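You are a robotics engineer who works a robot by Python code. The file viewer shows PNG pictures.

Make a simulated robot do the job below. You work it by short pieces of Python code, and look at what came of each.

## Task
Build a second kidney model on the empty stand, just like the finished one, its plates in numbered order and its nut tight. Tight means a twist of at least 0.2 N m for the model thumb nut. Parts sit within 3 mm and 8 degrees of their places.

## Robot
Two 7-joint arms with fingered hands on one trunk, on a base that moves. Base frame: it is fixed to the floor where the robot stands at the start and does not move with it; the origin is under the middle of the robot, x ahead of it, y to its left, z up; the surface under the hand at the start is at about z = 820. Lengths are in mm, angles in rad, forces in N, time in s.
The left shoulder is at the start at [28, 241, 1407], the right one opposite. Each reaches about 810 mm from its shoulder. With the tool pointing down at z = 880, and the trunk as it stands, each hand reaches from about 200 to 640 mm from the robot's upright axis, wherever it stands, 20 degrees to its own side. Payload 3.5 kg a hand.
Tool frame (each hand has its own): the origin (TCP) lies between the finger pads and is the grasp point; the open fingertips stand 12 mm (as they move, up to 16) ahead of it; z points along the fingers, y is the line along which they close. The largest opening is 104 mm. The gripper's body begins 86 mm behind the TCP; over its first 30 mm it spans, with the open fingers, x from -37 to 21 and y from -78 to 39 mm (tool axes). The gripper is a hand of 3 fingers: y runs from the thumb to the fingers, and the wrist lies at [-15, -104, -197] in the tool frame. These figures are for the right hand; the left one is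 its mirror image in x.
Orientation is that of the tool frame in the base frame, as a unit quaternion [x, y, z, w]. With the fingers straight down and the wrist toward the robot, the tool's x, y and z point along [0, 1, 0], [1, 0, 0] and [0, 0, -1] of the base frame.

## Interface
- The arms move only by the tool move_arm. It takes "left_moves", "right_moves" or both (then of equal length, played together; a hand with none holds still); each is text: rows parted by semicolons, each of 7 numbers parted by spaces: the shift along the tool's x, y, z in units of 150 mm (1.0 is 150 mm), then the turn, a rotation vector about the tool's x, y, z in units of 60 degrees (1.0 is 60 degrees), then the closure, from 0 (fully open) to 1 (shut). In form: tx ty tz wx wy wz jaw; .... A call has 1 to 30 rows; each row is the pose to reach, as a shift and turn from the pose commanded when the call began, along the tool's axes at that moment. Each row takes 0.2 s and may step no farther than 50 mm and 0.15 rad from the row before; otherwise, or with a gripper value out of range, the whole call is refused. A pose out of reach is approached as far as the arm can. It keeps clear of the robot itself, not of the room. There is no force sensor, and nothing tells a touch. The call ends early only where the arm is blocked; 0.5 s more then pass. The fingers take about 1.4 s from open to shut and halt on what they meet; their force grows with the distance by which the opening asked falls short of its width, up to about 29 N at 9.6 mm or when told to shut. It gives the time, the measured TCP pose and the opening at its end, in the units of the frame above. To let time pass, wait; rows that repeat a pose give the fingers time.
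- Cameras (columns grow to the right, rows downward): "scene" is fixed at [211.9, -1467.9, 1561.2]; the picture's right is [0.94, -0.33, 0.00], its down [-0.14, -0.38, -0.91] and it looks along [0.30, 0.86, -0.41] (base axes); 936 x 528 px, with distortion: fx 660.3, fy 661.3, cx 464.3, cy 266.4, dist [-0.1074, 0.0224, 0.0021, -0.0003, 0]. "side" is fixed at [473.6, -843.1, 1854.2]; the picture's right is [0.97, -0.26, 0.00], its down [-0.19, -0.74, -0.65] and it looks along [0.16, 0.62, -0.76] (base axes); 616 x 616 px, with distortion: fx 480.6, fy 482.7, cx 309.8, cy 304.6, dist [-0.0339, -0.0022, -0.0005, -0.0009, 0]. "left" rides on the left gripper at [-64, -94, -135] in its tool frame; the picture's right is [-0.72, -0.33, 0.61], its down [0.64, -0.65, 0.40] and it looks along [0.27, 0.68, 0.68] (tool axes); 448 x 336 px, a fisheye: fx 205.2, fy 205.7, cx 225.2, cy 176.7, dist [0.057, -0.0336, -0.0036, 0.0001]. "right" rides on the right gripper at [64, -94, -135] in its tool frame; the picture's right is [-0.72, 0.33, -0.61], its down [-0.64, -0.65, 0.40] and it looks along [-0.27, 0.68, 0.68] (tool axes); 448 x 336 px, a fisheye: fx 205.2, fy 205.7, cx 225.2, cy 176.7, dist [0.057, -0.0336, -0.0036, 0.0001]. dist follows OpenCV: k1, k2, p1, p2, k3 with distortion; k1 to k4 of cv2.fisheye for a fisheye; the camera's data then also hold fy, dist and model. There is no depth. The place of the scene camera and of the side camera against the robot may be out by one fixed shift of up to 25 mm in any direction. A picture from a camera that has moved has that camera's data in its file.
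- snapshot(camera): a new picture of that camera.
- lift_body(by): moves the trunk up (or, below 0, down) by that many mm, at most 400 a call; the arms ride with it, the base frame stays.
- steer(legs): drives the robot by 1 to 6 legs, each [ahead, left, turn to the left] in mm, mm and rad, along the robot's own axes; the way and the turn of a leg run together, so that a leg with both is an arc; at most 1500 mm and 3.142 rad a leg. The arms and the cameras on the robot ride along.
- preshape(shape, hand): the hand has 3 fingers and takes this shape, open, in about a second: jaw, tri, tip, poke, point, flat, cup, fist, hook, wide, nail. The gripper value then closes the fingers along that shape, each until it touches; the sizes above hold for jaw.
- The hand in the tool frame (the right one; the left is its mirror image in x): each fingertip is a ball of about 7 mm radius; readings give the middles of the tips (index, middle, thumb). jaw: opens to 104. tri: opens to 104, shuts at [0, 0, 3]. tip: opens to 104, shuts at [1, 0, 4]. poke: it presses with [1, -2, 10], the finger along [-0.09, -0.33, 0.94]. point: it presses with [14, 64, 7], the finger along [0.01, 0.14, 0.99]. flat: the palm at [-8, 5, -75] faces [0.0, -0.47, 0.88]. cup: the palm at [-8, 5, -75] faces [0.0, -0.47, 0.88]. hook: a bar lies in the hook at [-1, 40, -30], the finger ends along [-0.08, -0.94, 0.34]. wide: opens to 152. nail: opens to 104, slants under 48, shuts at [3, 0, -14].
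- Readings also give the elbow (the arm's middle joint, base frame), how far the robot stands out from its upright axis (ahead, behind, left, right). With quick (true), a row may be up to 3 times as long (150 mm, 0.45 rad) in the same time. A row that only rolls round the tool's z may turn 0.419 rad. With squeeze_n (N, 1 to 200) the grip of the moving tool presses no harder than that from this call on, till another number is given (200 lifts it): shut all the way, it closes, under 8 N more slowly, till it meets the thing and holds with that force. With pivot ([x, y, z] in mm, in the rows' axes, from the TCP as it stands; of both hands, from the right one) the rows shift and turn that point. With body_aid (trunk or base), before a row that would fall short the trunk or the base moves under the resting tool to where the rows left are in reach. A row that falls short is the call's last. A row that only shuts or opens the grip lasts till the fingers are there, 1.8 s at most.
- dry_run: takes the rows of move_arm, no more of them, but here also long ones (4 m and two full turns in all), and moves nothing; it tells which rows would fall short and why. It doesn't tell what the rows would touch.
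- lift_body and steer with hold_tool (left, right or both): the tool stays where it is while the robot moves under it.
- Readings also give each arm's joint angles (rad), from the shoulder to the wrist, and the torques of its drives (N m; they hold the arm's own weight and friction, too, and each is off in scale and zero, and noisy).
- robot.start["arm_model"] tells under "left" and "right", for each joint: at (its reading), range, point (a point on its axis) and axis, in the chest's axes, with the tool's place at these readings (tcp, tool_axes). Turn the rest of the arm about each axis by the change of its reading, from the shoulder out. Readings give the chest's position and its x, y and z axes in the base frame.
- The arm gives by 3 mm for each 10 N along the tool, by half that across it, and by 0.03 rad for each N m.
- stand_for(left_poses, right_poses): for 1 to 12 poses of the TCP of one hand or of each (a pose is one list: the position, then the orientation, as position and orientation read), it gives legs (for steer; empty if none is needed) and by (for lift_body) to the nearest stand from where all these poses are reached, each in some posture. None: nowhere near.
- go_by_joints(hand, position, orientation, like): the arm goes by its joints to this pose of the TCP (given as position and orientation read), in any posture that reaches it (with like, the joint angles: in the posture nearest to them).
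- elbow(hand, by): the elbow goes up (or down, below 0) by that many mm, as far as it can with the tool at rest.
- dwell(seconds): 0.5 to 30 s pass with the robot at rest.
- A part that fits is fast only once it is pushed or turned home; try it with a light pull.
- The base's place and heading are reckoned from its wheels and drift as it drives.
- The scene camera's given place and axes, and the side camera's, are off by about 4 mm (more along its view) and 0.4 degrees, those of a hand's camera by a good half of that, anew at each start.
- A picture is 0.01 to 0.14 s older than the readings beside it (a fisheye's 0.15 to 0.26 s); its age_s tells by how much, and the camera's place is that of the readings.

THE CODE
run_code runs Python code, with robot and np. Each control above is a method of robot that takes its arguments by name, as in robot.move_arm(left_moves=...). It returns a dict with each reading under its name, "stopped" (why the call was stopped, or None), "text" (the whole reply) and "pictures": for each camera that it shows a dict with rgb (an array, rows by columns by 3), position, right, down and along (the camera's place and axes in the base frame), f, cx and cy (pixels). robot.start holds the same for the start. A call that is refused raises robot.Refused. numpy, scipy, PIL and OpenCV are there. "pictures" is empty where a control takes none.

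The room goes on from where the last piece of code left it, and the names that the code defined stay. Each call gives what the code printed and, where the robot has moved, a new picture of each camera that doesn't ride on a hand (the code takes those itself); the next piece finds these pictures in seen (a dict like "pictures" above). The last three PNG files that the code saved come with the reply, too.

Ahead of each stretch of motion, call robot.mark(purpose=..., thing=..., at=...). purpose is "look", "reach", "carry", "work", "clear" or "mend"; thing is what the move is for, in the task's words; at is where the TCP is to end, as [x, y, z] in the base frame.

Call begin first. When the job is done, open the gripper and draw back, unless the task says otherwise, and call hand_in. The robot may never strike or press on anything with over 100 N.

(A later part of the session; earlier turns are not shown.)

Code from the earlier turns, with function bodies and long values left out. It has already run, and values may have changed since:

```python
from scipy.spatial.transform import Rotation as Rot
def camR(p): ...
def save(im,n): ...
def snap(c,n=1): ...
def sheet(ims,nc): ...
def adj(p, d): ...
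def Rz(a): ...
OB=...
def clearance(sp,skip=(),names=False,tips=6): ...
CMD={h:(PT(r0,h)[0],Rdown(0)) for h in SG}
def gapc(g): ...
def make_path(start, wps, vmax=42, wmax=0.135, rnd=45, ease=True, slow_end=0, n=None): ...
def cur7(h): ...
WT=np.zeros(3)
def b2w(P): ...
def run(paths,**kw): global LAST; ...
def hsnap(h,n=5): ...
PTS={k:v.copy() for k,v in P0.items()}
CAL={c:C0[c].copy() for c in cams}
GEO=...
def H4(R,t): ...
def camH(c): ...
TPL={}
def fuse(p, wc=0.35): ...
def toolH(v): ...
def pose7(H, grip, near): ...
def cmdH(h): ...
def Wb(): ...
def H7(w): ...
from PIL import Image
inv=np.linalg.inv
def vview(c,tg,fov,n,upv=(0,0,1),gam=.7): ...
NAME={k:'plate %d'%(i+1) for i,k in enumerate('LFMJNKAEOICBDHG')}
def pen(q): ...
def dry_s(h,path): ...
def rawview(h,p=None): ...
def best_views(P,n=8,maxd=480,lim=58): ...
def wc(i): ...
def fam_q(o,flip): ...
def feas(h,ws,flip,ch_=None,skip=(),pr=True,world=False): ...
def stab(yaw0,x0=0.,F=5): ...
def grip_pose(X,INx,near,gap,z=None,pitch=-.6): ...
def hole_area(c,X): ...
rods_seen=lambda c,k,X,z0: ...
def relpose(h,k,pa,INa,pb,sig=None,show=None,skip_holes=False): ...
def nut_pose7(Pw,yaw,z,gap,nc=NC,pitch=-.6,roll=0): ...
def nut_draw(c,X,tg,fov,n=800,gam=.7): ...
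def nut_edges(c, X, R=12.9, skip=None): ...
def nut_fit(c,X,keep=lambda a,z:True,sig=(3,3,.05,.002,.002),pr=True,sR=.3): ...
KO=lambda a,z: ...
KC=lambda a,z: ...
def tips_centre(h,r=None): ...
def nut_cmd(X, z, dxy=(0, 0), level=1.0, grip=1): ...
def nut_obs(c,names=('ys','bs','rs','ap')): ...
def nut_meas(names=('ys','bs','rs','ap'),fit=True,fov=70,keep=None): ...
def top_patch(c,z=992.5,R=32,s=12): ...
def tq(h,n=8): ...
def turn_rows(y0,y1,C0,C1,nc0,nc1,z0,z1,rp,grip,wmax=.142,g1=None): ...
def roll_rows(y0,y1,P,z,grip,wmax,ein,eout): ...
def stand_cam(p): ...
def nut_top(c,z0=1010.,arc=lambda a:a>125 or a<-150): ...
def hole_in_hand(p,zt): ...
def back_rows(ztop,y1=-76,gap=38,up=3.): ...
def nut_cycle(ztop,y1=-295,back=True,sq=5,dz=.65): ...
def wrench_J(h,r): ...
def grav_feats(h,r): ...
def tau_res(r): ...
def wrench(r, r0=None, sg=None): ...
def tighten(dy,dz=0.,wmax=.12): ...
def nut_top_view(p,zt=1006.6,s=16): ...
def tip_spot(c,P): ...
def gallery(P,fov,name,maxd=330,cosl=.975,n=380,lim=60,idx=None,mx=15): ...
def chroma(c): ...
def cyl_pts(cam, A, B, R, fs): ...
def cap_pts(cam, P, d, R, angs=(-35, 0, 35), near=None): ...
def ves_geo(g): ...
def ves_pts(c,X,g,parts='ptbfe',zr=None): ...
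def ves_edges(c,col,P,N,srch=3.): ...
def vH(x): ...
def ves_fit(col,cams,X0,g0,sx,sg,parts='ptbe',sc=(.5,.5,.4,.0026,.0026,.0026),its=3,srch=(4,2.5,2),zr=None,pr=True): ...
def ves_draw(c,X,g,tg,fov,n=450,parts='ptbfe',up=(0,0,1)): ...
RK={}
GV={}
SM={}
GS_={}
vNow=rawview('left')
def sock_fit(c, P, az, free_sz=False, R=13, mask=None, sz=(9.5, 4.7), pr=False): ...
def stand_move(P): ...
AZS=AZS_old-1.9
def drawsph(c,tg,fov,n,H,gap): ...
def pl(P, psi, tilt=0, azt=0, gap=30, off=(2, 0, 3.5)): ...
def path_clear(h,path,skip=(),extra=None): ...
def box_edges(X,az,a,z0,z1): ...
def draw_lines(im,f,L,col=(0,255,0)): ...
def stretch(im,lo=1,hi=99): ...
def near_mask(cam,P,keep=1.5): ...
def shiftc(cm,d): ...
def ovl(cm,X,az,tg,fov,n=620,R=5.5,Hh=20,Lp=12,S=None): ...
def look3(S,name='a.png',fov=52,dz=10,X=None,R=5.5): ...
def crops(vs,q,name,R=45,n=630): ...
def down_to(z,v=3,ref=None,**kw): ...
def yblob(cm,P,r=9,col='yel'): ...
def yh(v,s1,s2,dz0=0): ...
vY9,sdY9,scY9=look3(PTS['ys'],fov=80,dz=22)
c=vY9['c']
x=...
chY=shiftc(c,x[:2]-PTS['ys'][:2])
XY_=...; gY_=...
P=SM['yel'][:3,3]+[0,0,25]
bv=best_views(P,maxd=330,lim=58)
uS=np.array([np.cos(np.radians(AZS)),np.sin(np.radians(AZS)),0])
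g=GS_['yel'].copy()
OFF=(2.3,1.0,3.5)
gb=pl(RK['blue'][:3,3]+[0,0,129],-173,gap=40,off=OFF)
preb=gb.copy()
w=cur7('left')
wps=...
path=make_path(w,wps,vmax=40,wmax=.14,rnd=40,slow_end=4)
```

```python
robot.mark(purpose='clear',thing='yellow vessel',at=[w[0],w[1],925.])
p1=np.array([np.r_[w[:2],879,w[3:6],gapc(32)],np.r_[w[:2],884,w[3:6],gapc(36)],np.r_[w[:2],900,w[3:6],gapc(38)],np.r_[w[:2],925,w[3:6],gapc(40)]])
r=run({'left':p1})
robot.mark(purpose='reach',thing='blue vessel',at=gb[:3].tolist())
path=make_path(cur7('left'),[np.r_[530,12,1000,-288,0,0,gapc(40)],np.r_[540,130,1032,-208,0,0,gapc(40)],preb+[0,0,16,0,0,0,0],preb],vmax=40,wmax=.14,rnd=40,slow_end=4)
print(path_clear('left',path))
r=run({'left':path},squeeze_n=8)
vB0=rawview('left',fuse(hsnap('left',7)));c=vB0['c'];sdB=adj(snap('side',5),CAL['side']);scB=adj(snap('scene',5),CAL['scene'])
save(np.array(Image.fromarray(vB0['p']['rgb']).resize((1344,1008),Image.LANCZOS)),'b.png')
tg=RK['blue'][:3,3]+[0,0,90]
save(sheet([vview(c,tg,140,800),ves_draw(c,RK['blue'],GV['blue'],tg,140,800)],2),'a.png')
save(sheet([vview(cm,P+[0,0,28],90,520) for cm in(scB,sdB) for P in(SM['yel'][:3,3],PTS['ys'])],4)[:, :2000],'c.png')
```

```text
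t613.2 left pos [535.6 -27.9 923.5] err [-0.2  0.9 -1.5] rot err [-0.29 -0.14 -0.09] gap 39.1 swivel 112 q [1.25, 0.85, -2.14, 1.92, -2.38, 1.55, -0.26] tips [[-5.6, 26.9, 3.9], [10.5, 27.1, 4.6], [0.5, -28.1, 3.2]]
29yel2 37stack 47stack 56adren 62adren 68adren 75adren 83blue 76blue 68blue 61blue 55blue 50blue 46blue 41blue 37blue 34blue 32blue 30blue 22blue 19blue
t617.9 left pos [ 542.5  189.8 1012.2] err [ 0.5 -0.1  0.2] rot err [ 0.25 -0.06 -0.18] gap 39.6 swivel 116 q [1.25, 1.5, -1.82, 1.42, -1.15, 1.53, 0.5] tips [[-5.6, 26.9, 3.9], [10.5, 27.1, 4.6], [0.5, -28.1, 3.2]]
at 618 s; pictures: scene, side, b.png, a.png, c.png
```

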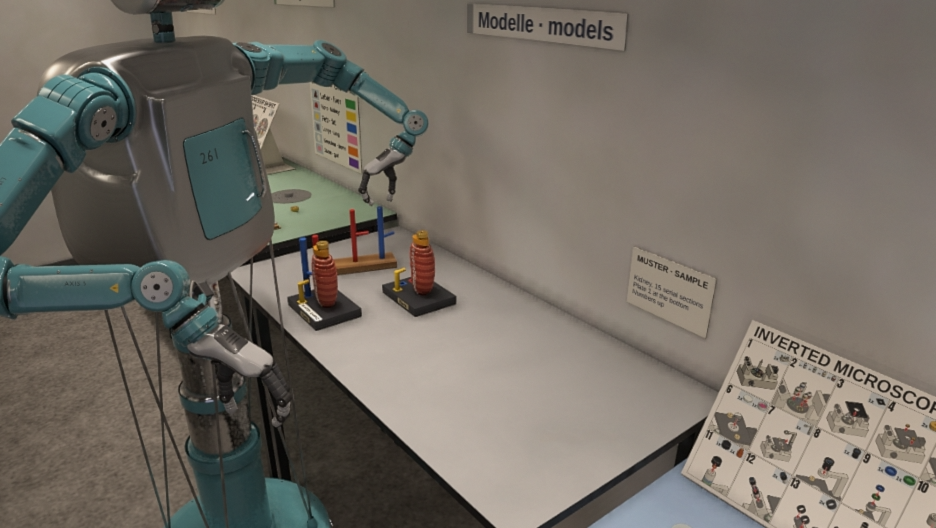

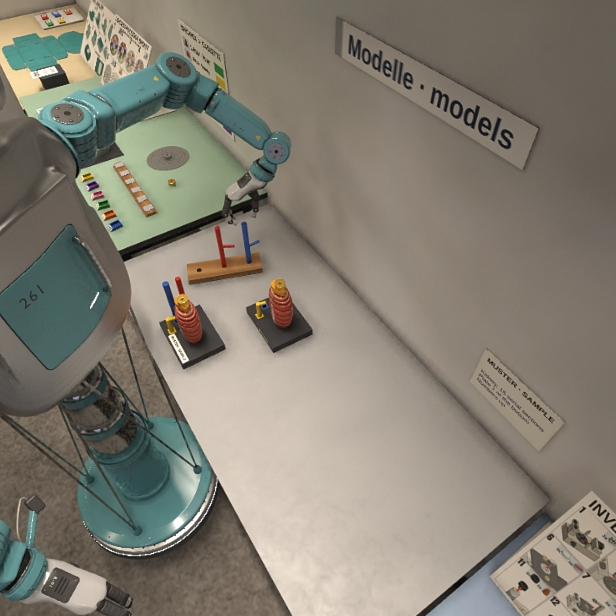

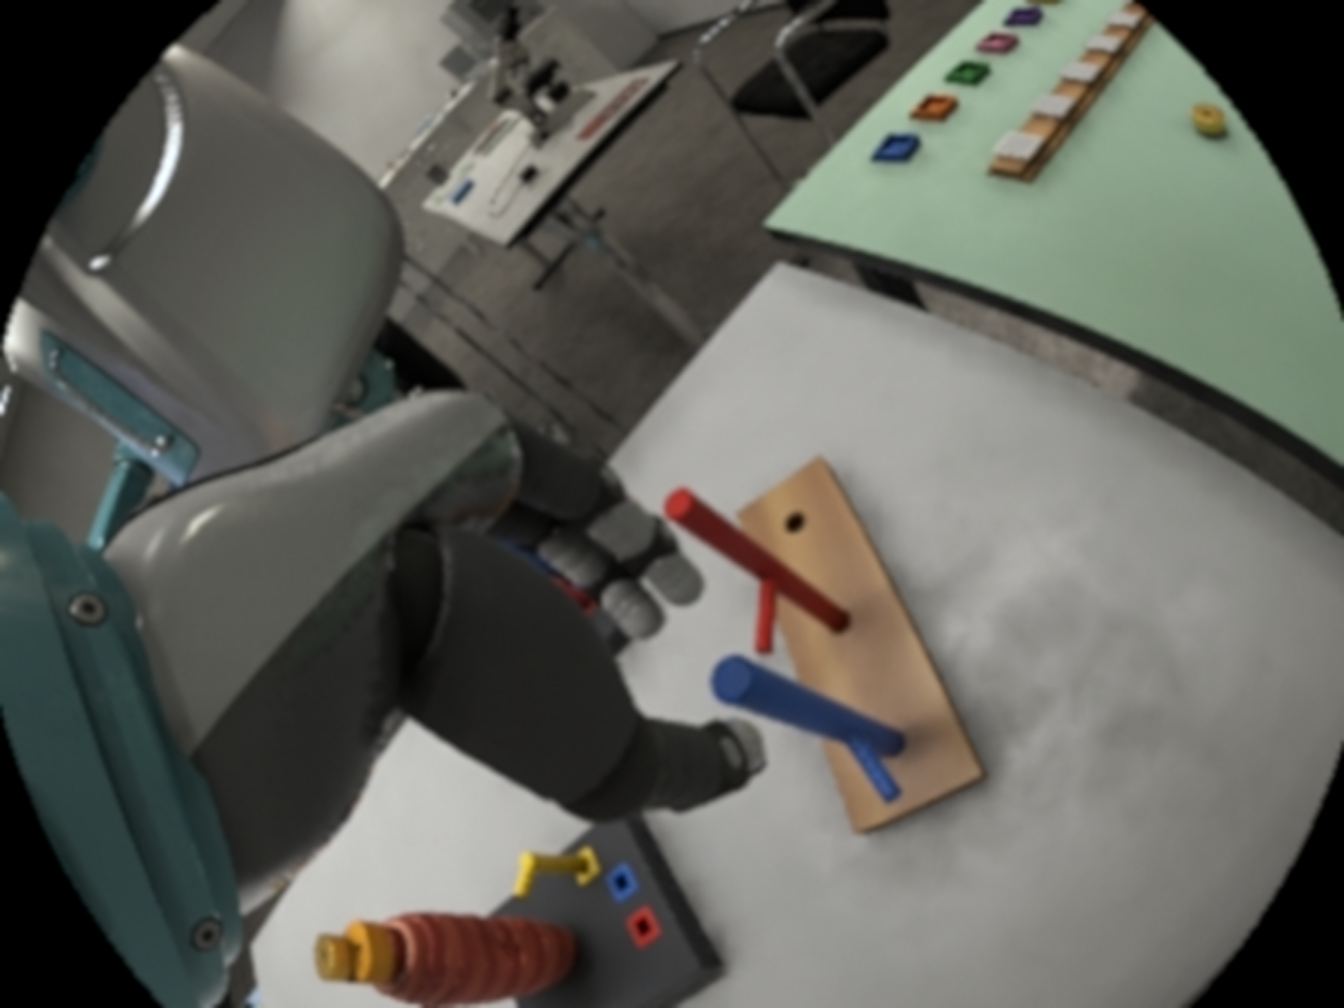

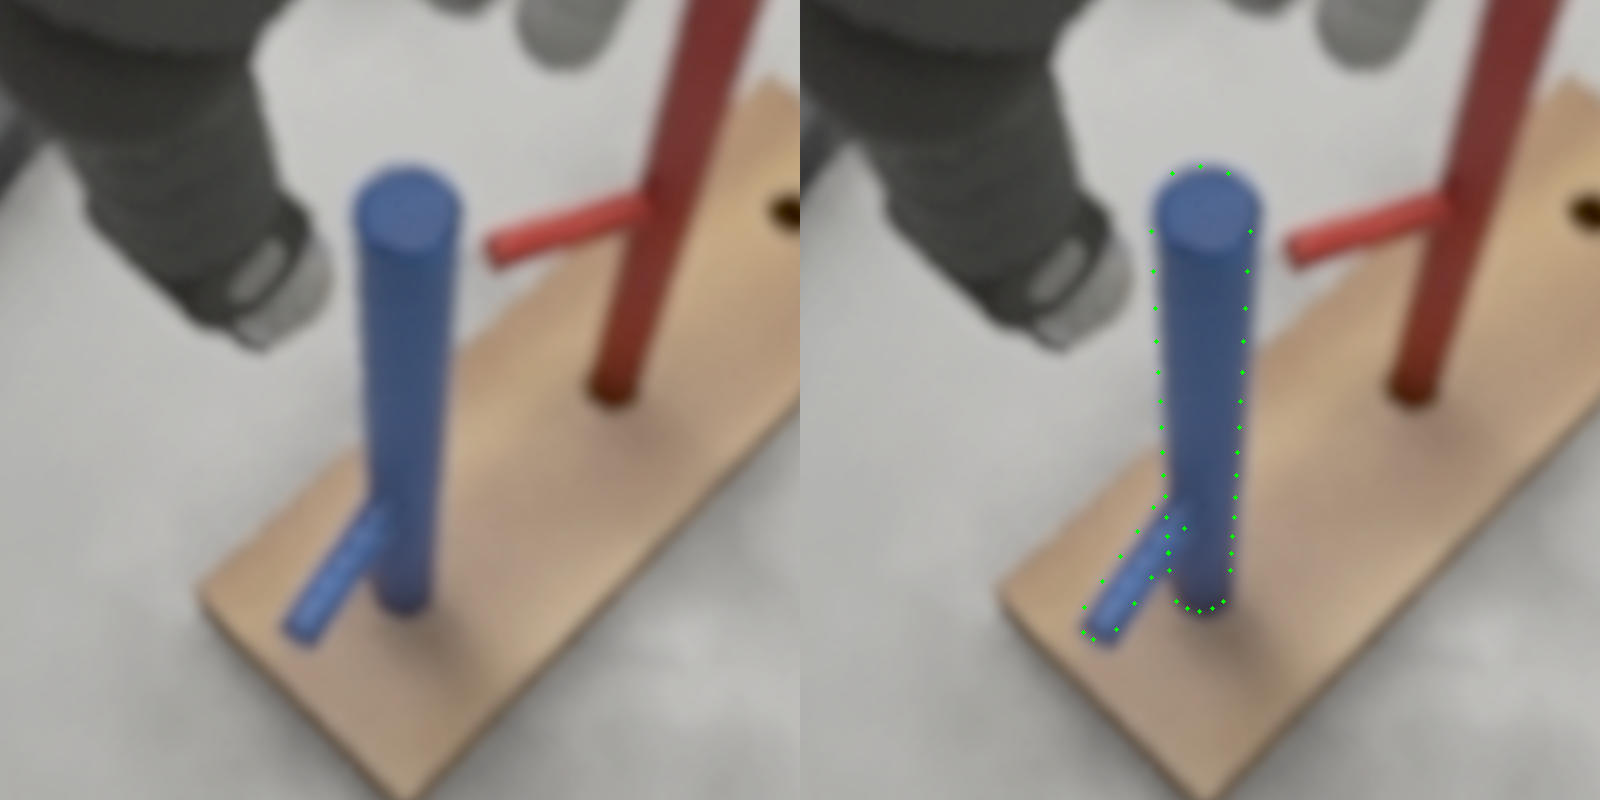

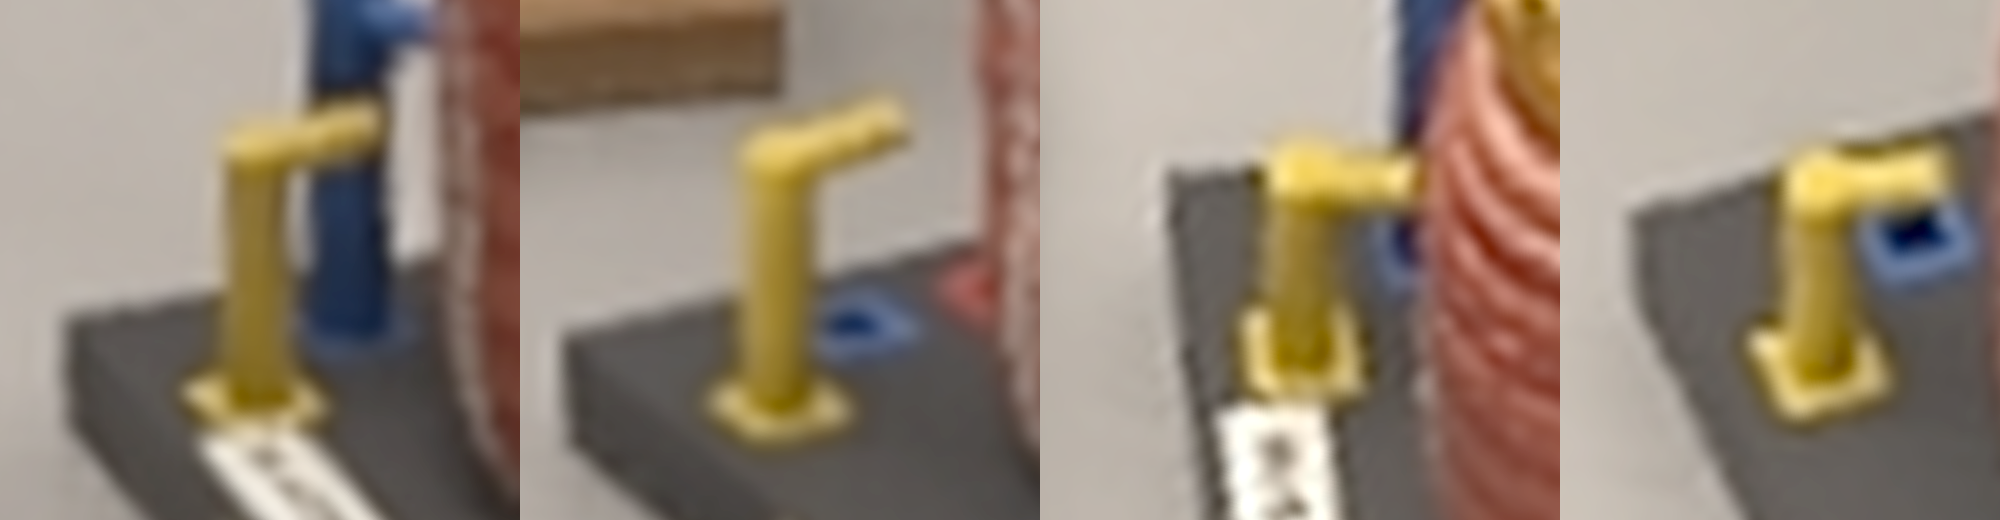

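```python
P=RK['blue'][:3,3]+[0,0,80];bv=best_views(P,maxd=340,lim=55);print([(int(b[0]),b[1],int(np.degrees(np.arctan2(*(P-b[3]['position'])[1::-1])))) for b in bv[:24]])
Xb,gb_,cc=ves_fit('blue',[c,sdB,scB,vNow['c']]+[wc(i) for i in(49,52,51,79)],RK['blue'],GV['blue'],[2,2,.01,.01,.01],[.3,2,2,4,4,2,.3],parts='ptbe')
def in_cam(P,cfit,c): return (np.array(P)-cfit['position'])@camR(cfit).T@camR(c)+c['position']
Pg=(Xb@[0,0,129,1])[:3];Pc=in_cam(Pg,cc[0],c);Ht=toolH(vB0)
print('grip point',Pg.round(2),'as seen',Pc.round(2),'tool',Ht[:3,3].round(2),'cmd',b2w(CMD['left'][0]).round(2))
Pcmd=(Wb()@cmdH('left')@inv(Ht)@np.r_[Pc,1])[:3];print('relative to the command',Pcmd.round(2))
save(sheet([ves_draw(cm,Xb,gb_,RK['blue'][:3,3]+[0,0,90],170,600) for cm in cc[:6]],3),'a.png')
```

```text
[(75, 161, -90), (75, 160, -90), (76, 162, -90), (76, 159, -89), (81, 163, -89), (81, 164, -89), (89, 158, -86), (174, 247, -30), (225, 236, 115), (226, 237, 115), (228, 238, 115), (228, 239, 115), (229, 235, 115), (249, 325, -136), (280, 157, 129), (283, 36, -3), (283, 38, -3), (287, 51, -27), (291, 12, -74), (317, 7, 72), (338, 322, 87), (338, 307, 125), (338, 321, 87), (339, 320, 87)]
blue foot [550.22 177.99 843.  ] lean [-0.09  0.18] R,H,hb,az,sl,L,rb [  6.71 147.1   59.81  13.88   9.97  38.68   3.3 ] 
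   sd [0.5  0.39 0.01] [0.13 0.13] [0.05 0.46 0.53 0.35 0.85 0.43 0.09] n [39, 35, 33, 37, 14, 0, 40, 0] mad 0.23
grip point [550.01 178.4  972.  ] as seen [550.57 179.59 972.01] tool [ 552.27  181.18 1012.63] cmd [ 551.85  180.97 1012.  ]
relative to the command [550.14 179.25 971.38]
at 618 s; pictures: a.png
```

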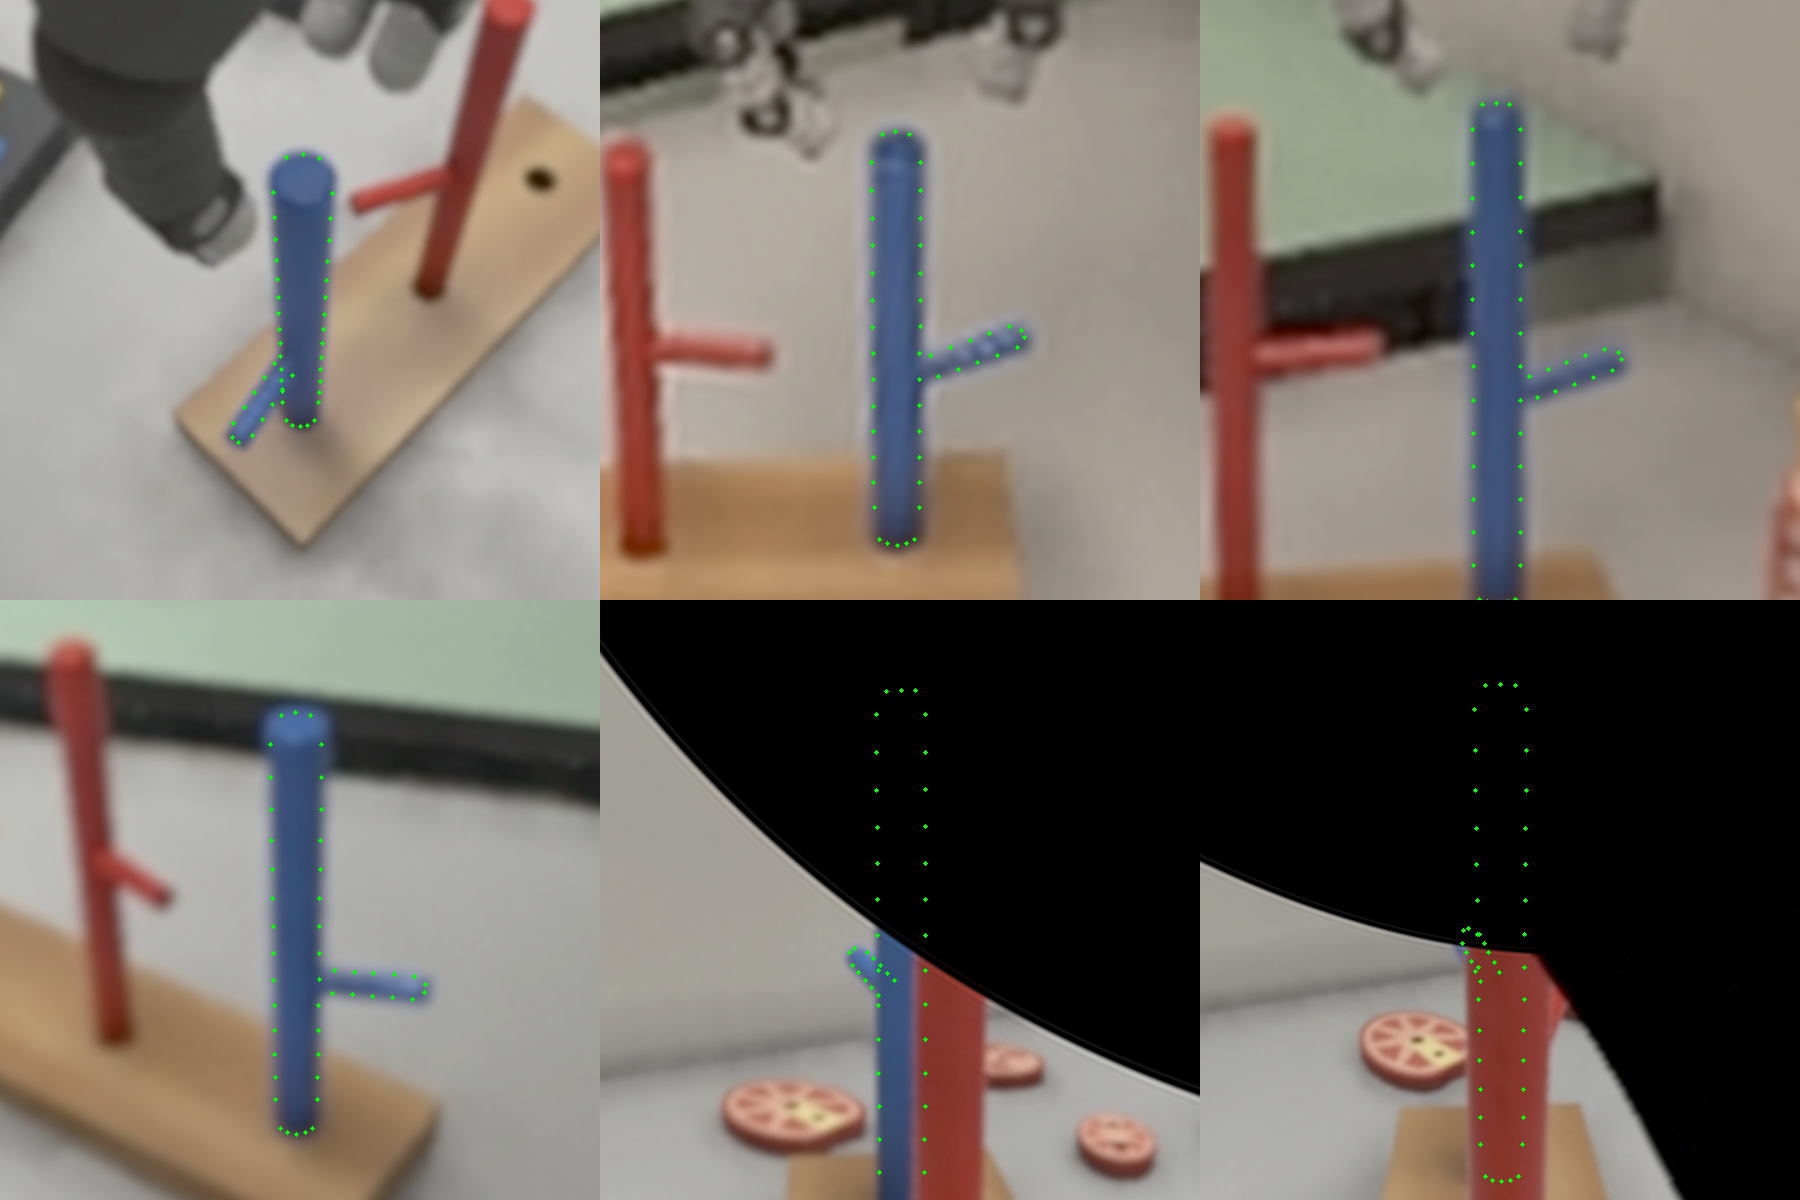

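```python
gb=pl([550.2,179.2,971],-173,gap=28,off=(2.2,.9,3.5))
path=make_path(cur7('left'),[np.r_[gb[:2],990,gb[3:6],gapc(36)],gb],vmax=14,rnd=10,slow_end=3)
path=np.vstack([path,np.r_[gb[:6],1]])
r=run({'left':path},squeeze_n=8);rB1=r;print(tips_centre('left'),wrench(r))
vB1=rawview('left',fuse(hsnap('left',7)));c=vB1['c'];sdB1=adj(snap('side',5),CAL['side']);scB1=adj(snap('scene',5),CAL['scene'])
tg=RK['blue'][:3,3]+[0,0,90]
save(sheet([ves_draw(cm,Xb,gb_,tg,170,620) for cm in(c,sdB1,scB1)],3),'a.png')
```

```text
t620.7 left pos [543.  190.2 975.1] err [ 2.  -0.2  0.6] rot err [ 0.41 -0.05 -0.25] gap 7.9 swivel 123 q [1.2, 1.4, -1.92, 1.31, -1.1, 1.42, 0.43] tips [[-5.6, 9.9, 3.1], [10.3, 9.6, 4.0], [-0.3, -13.5, 2.6]]
(array([ 2.2, -0.6]), np.float64(13.1)) [-0.28 -0.52 -0.46 -0.01  0.   -0.02]
at 621 s; pictures: scene, side, a.png
```

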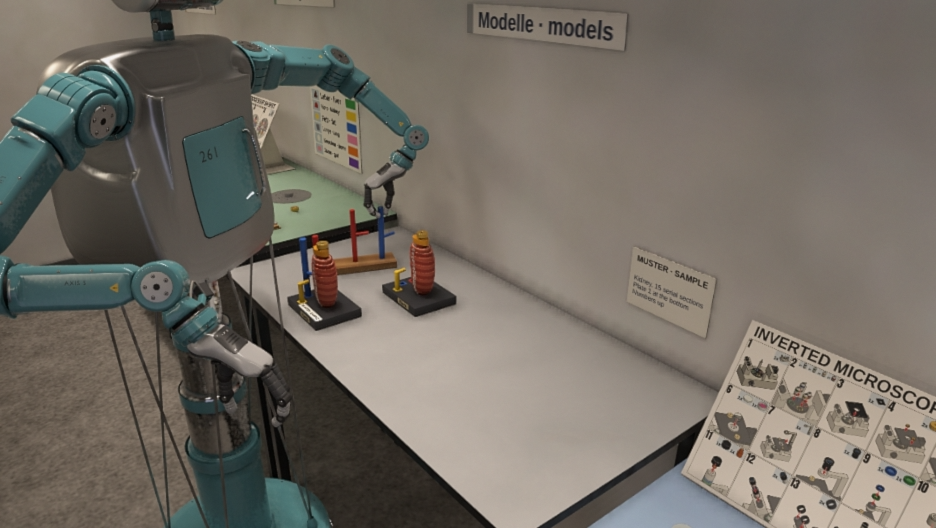

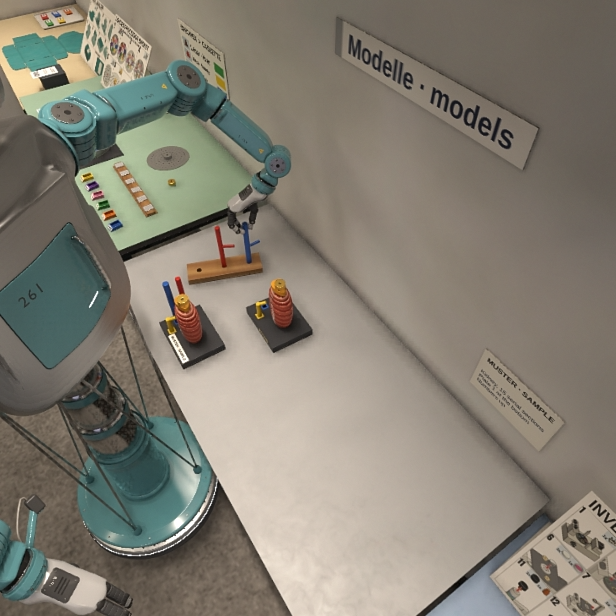

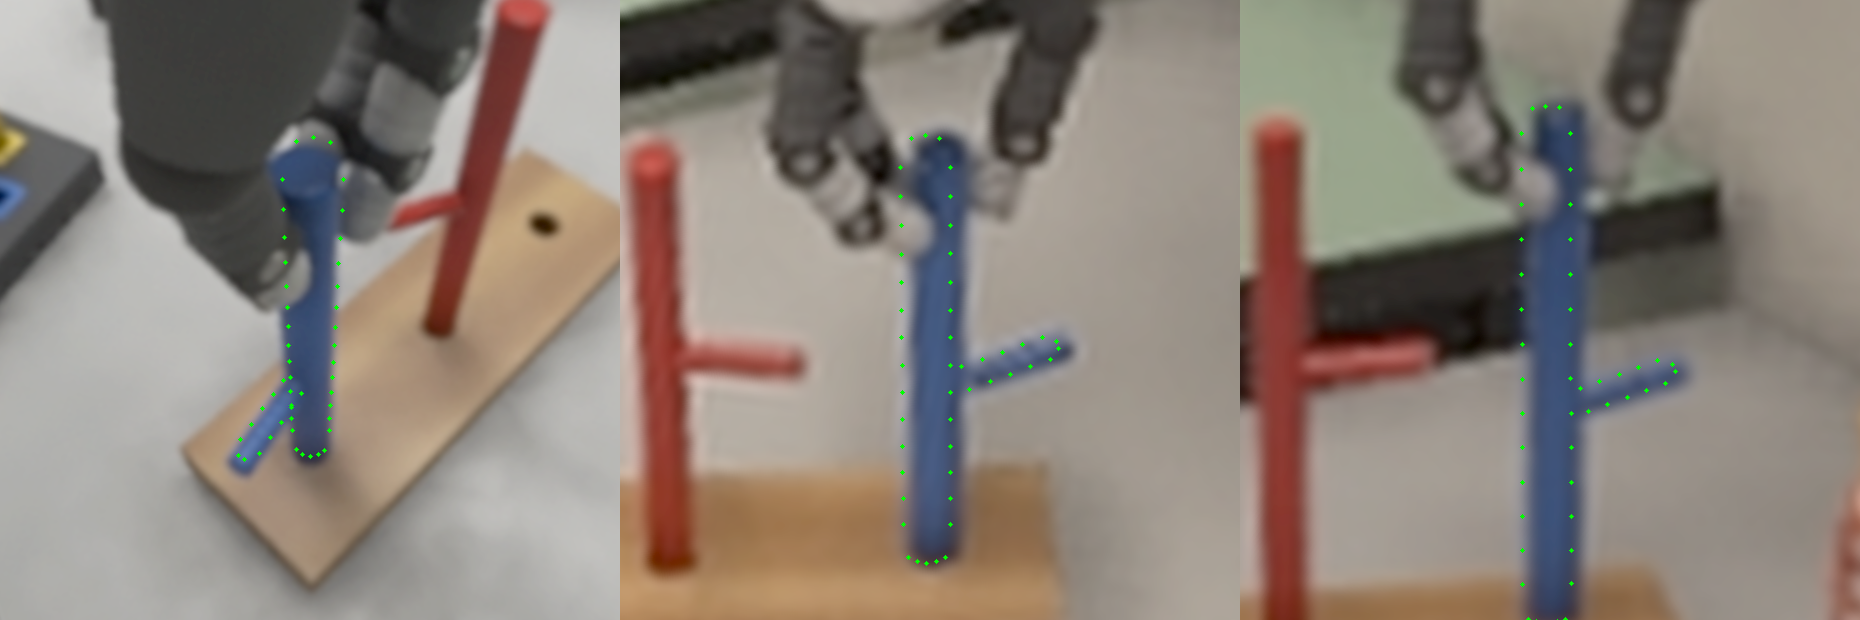

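```python
robot.mark(purpose='carry',thing='blue vessel',at=pl(PTS['bs']+[0,0,131],-245,off=OFF)[:3].tolist())
w=cur7('left');path=make_path(w,[w+[0,0,38,0,0,0,0]],vmax=9,slow_end=3)
r=run({'left':path});print(tips_centre('left'),wrench(r))
vB2=rawview('left',fuse(hsnap('left',9)));c=vB2['c'];sdB2=adj(snap('side',7),CAL['side']);scB2=adj(snap('scene',7),CAL['scene'])
X0=Xb.copy();X0[:3,3]+=[0,0,38];X0[:3,:3]=Rot.from_rotvec([0,np.radians(1),0]).as_matrix()@Xb[:3,:3]
XB2,gB2,cc=ves_fit('blue',[c,sdB2,scB2],X0,gb_,[3,3,1.5,.03,.03],[.3,.01,.01,4,.5,.5,.2],parts='ptbe')
tg=X0[:3,3]+[0,0,70]
save(sheet([ves_draw(cm,XB2,gB2,tg,190,620) for cm in cc]+[stretch(vview(cm,X0[:3,3]+[0,0,-12],60,620)) for cm in cc],3),'a.png')
print([ (in_cam(XB2[:3,3],a,b)-XB2[:3,3]).round(2) for a,b in zip(cc,(c,sdB2,scB2))],toolH(vB2)[:3,3].round(2),b2w(CMD['left'][0]).round(2))
```

```text
t622.6 left pos [ 542.1  190.  1012.4] err [ 1.1 -0.4 -0.1] rot err [-0.16 -0.01 -0.09] gap 7.6 swivel 117 q [1.27, 1.49, -1.86, 1.41, -1.14, 1.52, 0.48] tips [[-5.9, 9.1, 4.5], [10.6, 8.7, 3.9], [-0.3, -13.5, 2.6]]
(array([ 2.1, -0.9]), np.float64(12.8)) [-0.15 -0.29  0.57  0.    0.   -0.01]
blue foot [553.   181.35 882.36] lean [-0.33 -1.  ] R,H,hb,az,sl,L,rb [  6.75 147.1   59.81  18.49   9.63  39.04   3.27] 
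   sd [0.75 0.82 0.87] [0.3  0.21] [0.08 0.01 0.01 0.46 0.47 0.42 0.11] n [33, 32, 33] mad 0.17
[array([0.03, 0.3 , 0.06]), array([1.3 , 0.54, 0.7 ]), array([ 0.97, -1.17, -2.37])] [ 551.85  181.29 1012.56] [ 550.83  181.49 1012.5 ]
at 623 s; pictures: scene, side, a.png
```

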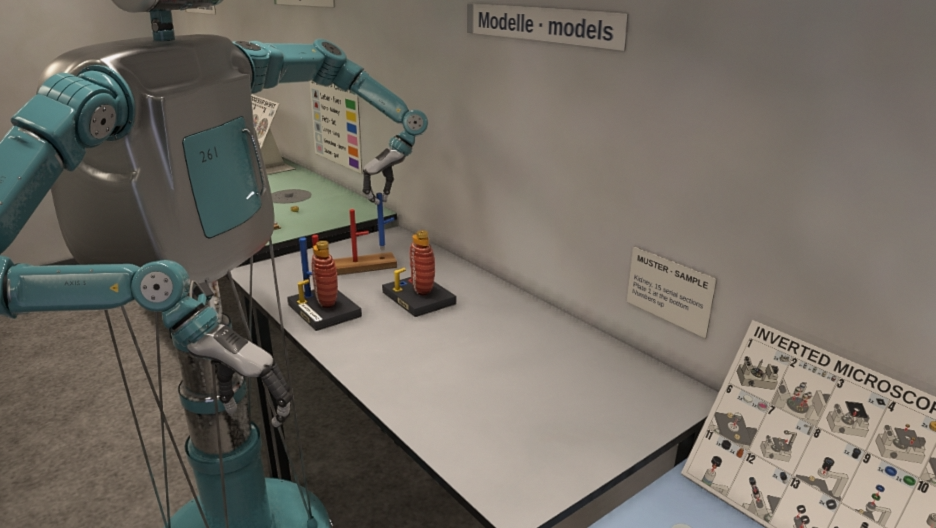

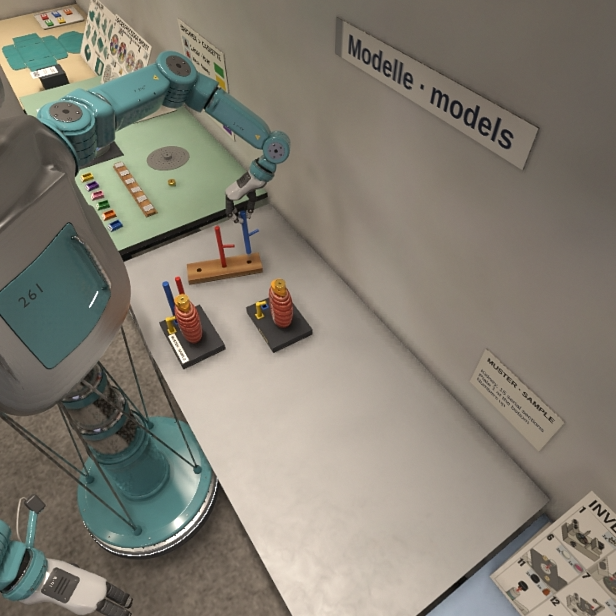

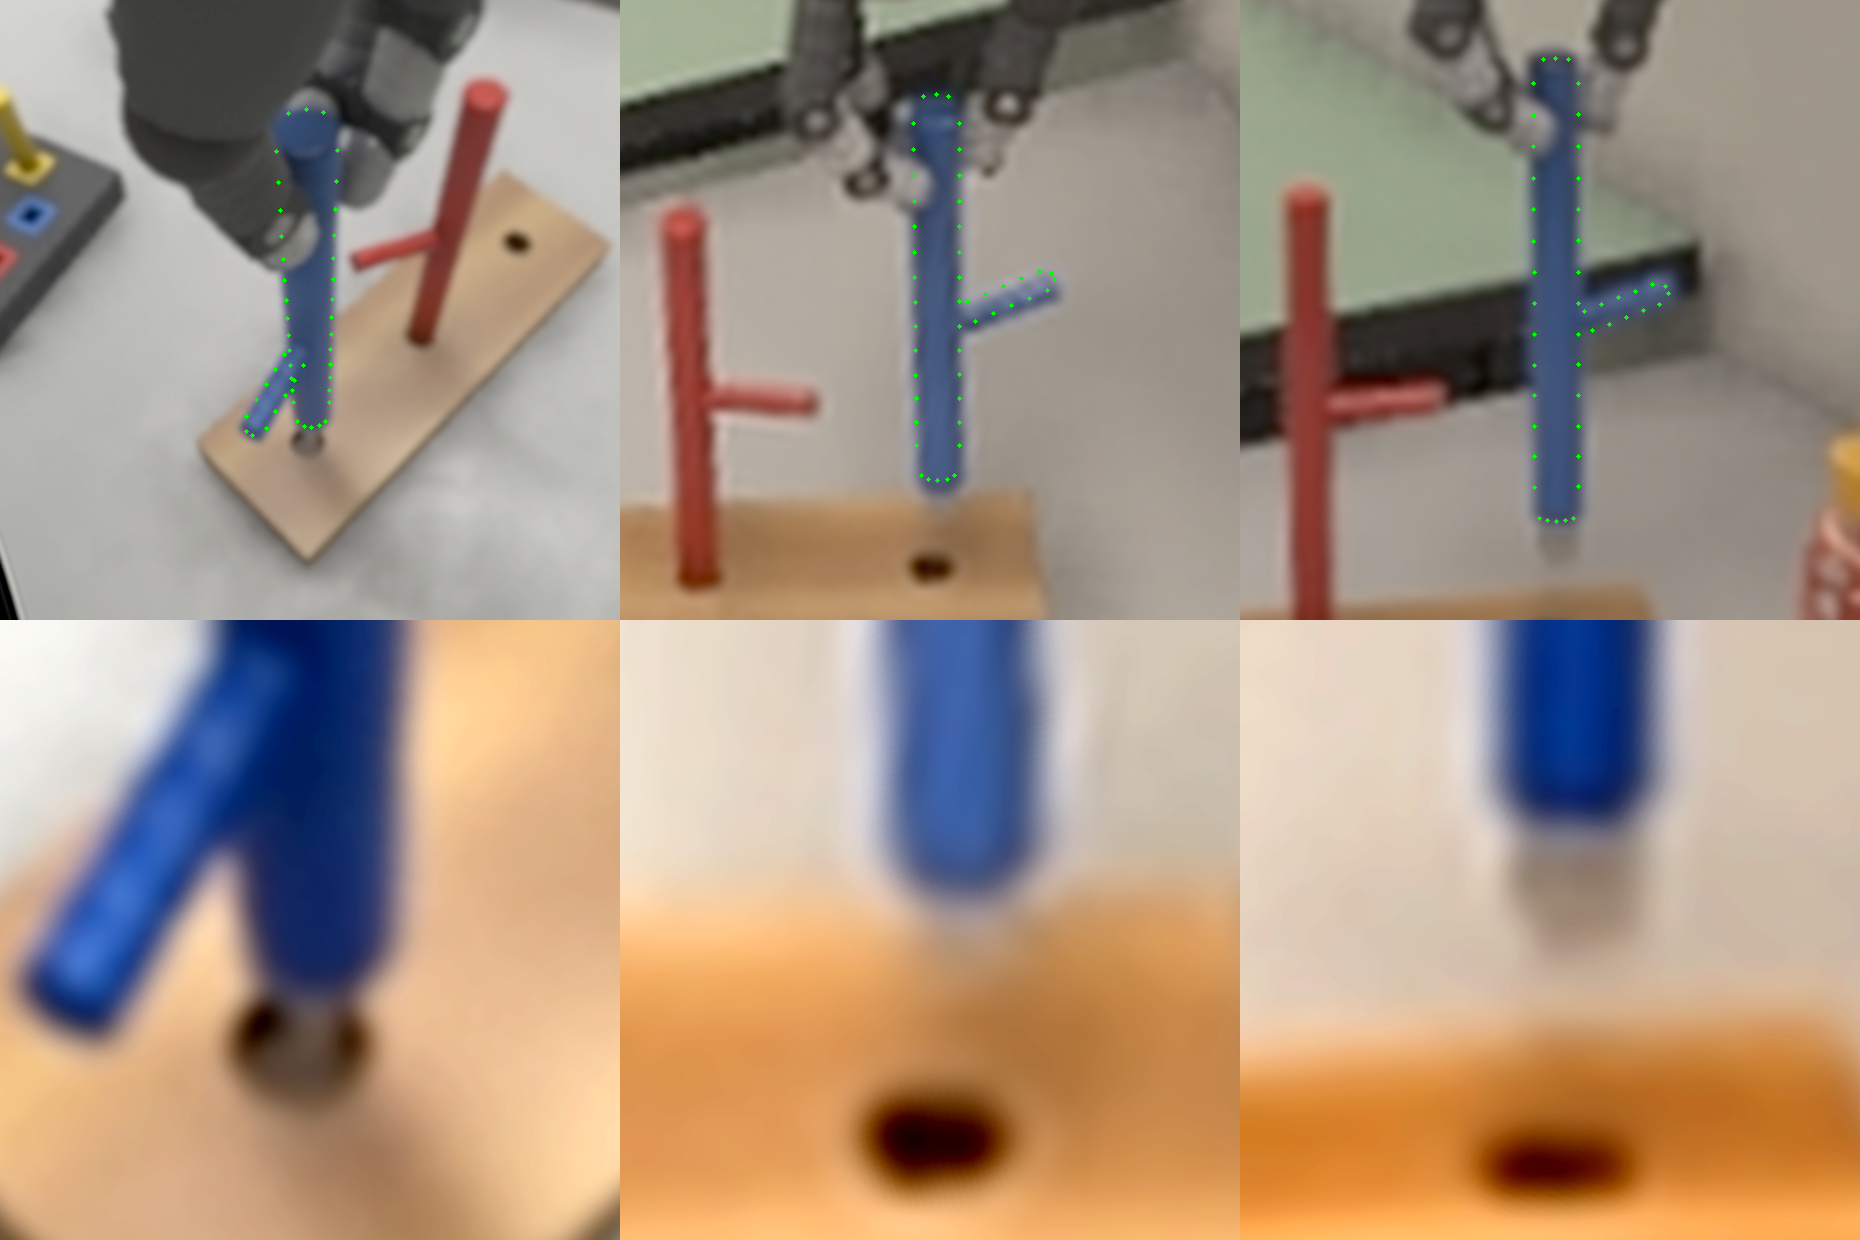

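```python
def with_rgb(cfit,cnew):
    q={k:v for k,v in cnew.items() if not k.startswith('_') and k not in('ch','lum','chroma')}
    for a in('position','right','down','along'): q[a]=cfit[a]
    return q
X1=Xb.copy();X1[2,3]=840.6;g1=gb_.copy();g1[1]+=2.4;g1[2]+=2.4
Xb1,gb1,ccR=ves_fit('blue',[vB0['c'],sdB,scB,vNow['c'],wc(51),wc(49),wc(236),wc(161),wc(36)],X1,g1,[2,2,.01,.003,.003],[.3,2,2,4,4,2,.3],parts='ptbe')
print([(in_cam(Xb1[:3,3]+[0,0,80],a,b)-Xb1[:3,3]-[0,0,80]).round(2) for a,b in zip(ccR,(vB0['c'],sdB,scB))])
X0=Xb1.copy();X0[:3,3]+=[2.5,2,38]
for its in(1,2):
    XB2,gB2,cc=ves_fit('blue',[vB2['c'],with_rgb(ccR[1],sdB2),with_rgb(ccR[2],scB2)],X0,gb1 if its==1 else gB2,[3,3,.8,.03,.03],[.2,.01,.01,6,.01,.01,.1],parts='ptbef',sc=(.4,.4,.4,.0003,.0003,.0003));X0=XB2.copy();X0[2,3]=878.6
tg=X0[:3,3]+[0,0,70]
save(sheet([ves_draw(cm,XB2,gB2,tg,190,620) for cm in cc]+[ves_draw(cm,XB2,gB2,XB2[:3,3]+[15,4,45],90,620) for cm in cc],3),'a.png')
```

```text
blue foot [550.53 178.24 840.6 ] lean [-0.07  0.1 ] R,H,hb,az,sl,L,rb [  6.77 149.35  62.45  14.01   8.95  38.16   3.61] 
   sd [0.33 0.32 0.01] [0.09 0.09] [0.04 0.32 0.36 0.31 0.46 0.35 0.04] n [39, 34, 36, 38, 40, 13, 6, 18, 34] mad 0.24
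[array([0.3 , 1.11, 0.05]), array([1.4 , 0.68, 0.84]), array([1.16, 0.13, 0.91])]
blue foot [552.65 180.89 878.82] lean [-0.36 -1.04] R,H,hb,az,sl,L,rb [  6.79 149.35  62.45  18.89   8.95  38.16   3.55] 
   sd [0.35 0.43 0.41] [0.15 0.13] [0.07 0.01 0.01 0.37 0.01 0.01 0.08] n [39, 36, 37] mad 0.27
blue foot [552.69 180.94 878.79] lean [-0.38 -1.1 ] R,H,hb,az,sl,L,rb [  6.79 149.35  62.45  18.9    8.95  38.16   3.51] 
   sd [0.36 0.43 0.41] [0.16 0.14] [0.07 0.01 0.01 0.37 0.01 0.01 0.08] n [37, 36, 37] mad 0.25
at 623 s; pictures: a.png
```

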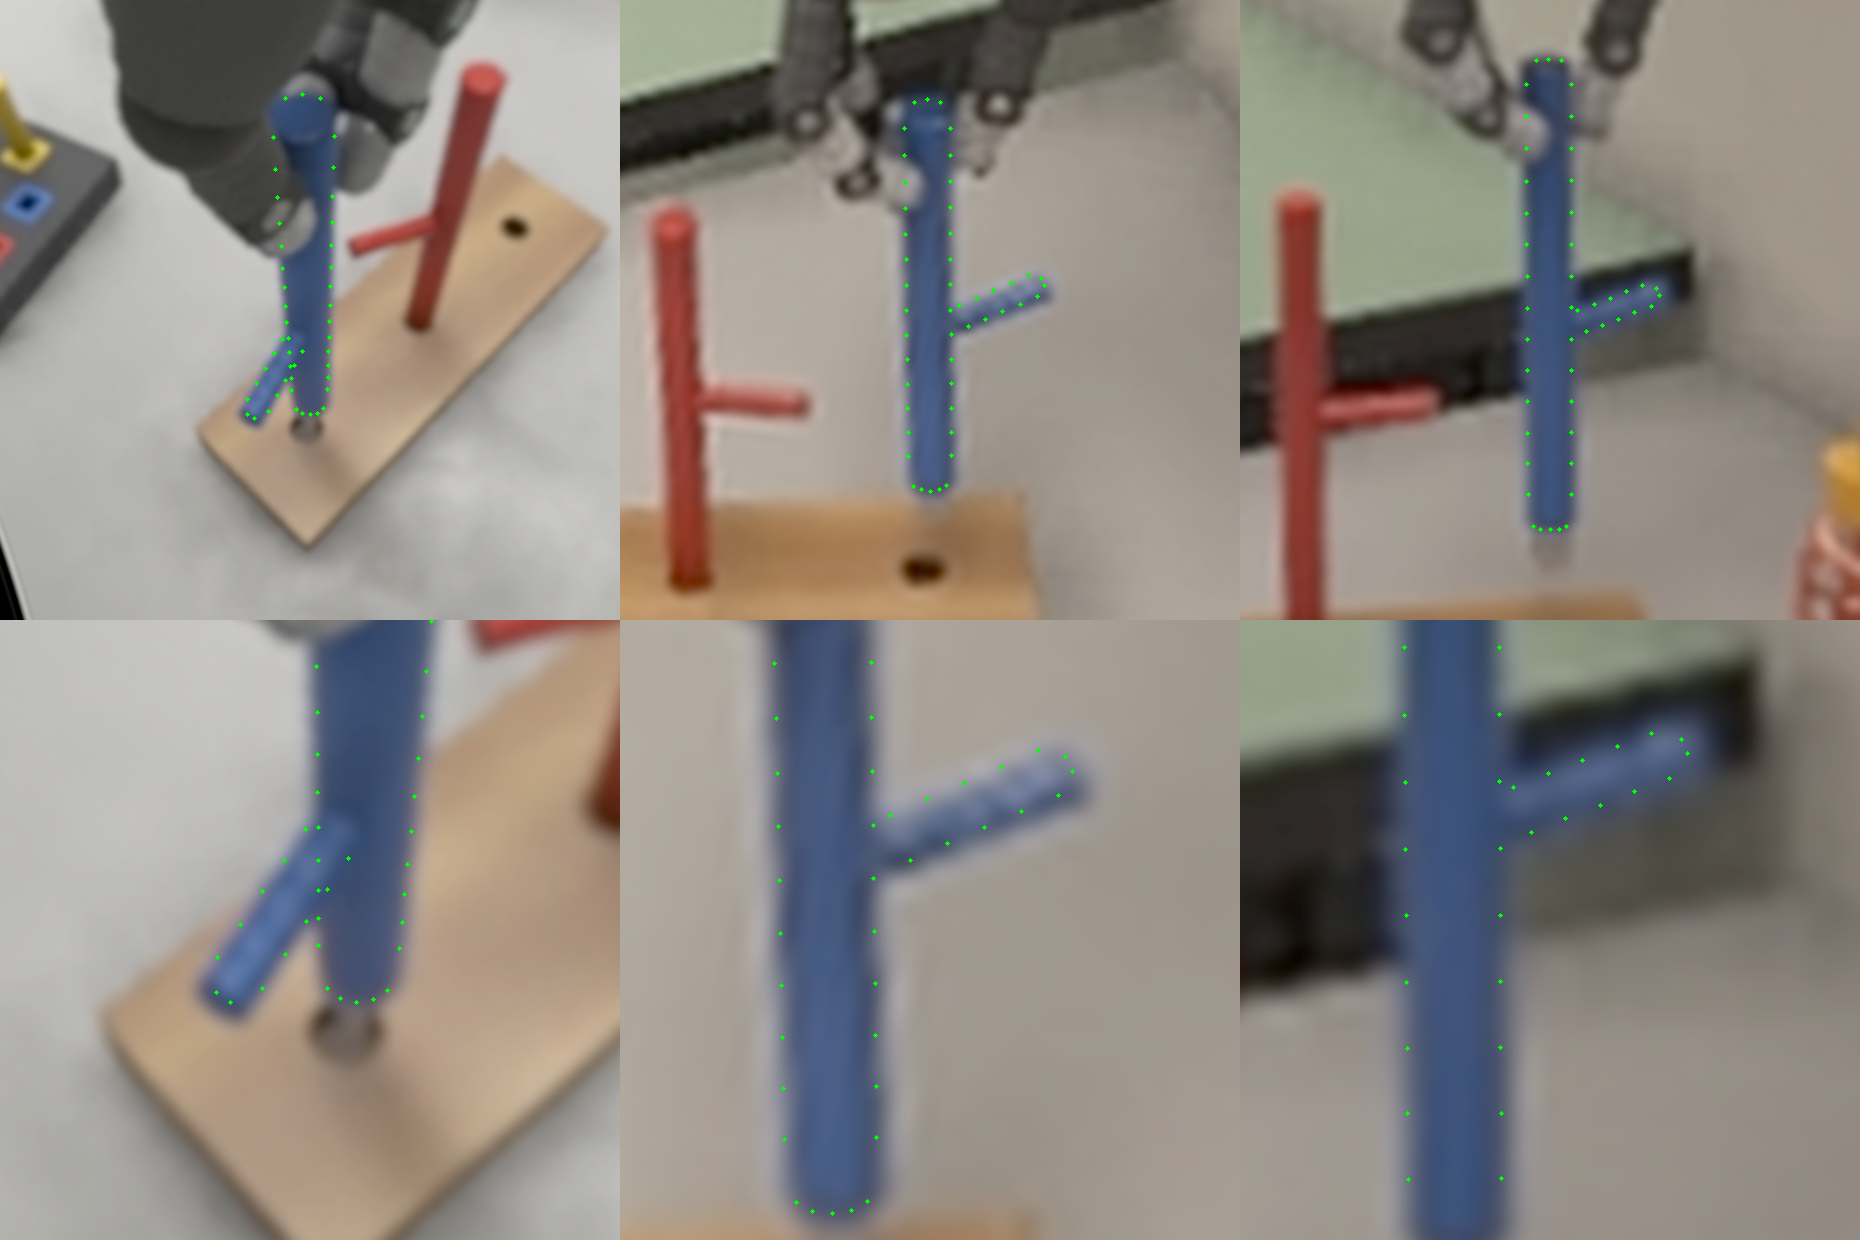

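```python
def vesH(X,g):
    # frame of the vessel: origin at the shoulder, x along the branch's heading
    return X@H4(Rz(np.radians(g[3])),[0,0,0])
def inhand(X,g,cfit,v):
    Hc=camH(cfit);Ht=Hc@inv(camH(adj(v['p'],CAL['left'])))@v['p']['tool'];return inv(Ht)@vesH(X,g)
IB=inhand(XB2,gB2,cc[0],vB2);print(IB.round(3))
AZB=AZS-180+15.7
def tool_for(I,S,az,dz,near): return pose7(inv(Wb())@H4(Rz(np.radians(az)),np.array(S)+[0,0,dz])@inv(I),1,near)
hb=tool_for(IB,PTS['bs'],AZB,23,-250);print(hb)
for k in('blue','blue2'): OB.pop(k,None)
w=cur7('left');ub=Rz(-WT[2])@uS
path=make_path(w,[np.r_[hb[:3]+ub*45+[0,0,12],hb[3]+8,hb[4:]],np.r_[hb[:3]+ub*3+[0,0,5],hb[3:]],hb],vmax=22,wmax=.1,rnd=40,slow_end=6)
def ves_clear(path,I,g,skip=()):
    g=np.array(g);g[3]=0;A,B,d=ves_geo(g);S=np.array([[0,0,z,g[0]] for z in np.linspace(-8,g[1]-5,16)]+[[*(A+(B-A)*t),3.7] for t in(.4,.7,.95)]);o=[]
    for w in path:
        H=Wb()@H7(w)@I;c_=clearance(np.tile(np.c_[S[:,:3]@H[:3,:3].T+H[:3,3],S[:,3]],(2,1)),skip,True);o.append('%d%s'%(c_[0],c_[1][:6]))
    return ' '.join(o)
pc=path.copy();pc[:,6]=gapc(9);print(len(path),path_clear('left',pc));print(ves_clear(path,IB,gB2,('rack','stand')));print(dry_s('left',path))
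```

```text
[[ -0.207  -0.978   0.02    0.02 ]
 [ -0.978   0.208   0.009  -0.627]
 [ -0.013  -0.018  -1.    133.508]
 [  0.      0.      0.      1.   ]]
[ 556.755    2.449 1001.087 -249.781    1.153   -0.537    1.   ]
18 49wall 53red 56red 59red 63red 67red 73red 80red 87red 95red 99adren 87adren 75adren 63adren 52adren 43adren 37adren 35adren
29red2 28red2 29red2 34red2 42red2 43table 43table 43table 43table 44table 44table 43table 43table 35stack 23stack 13stack 8stack 6stack
every row is in reach
at 623 s; pictures: scene, side
```

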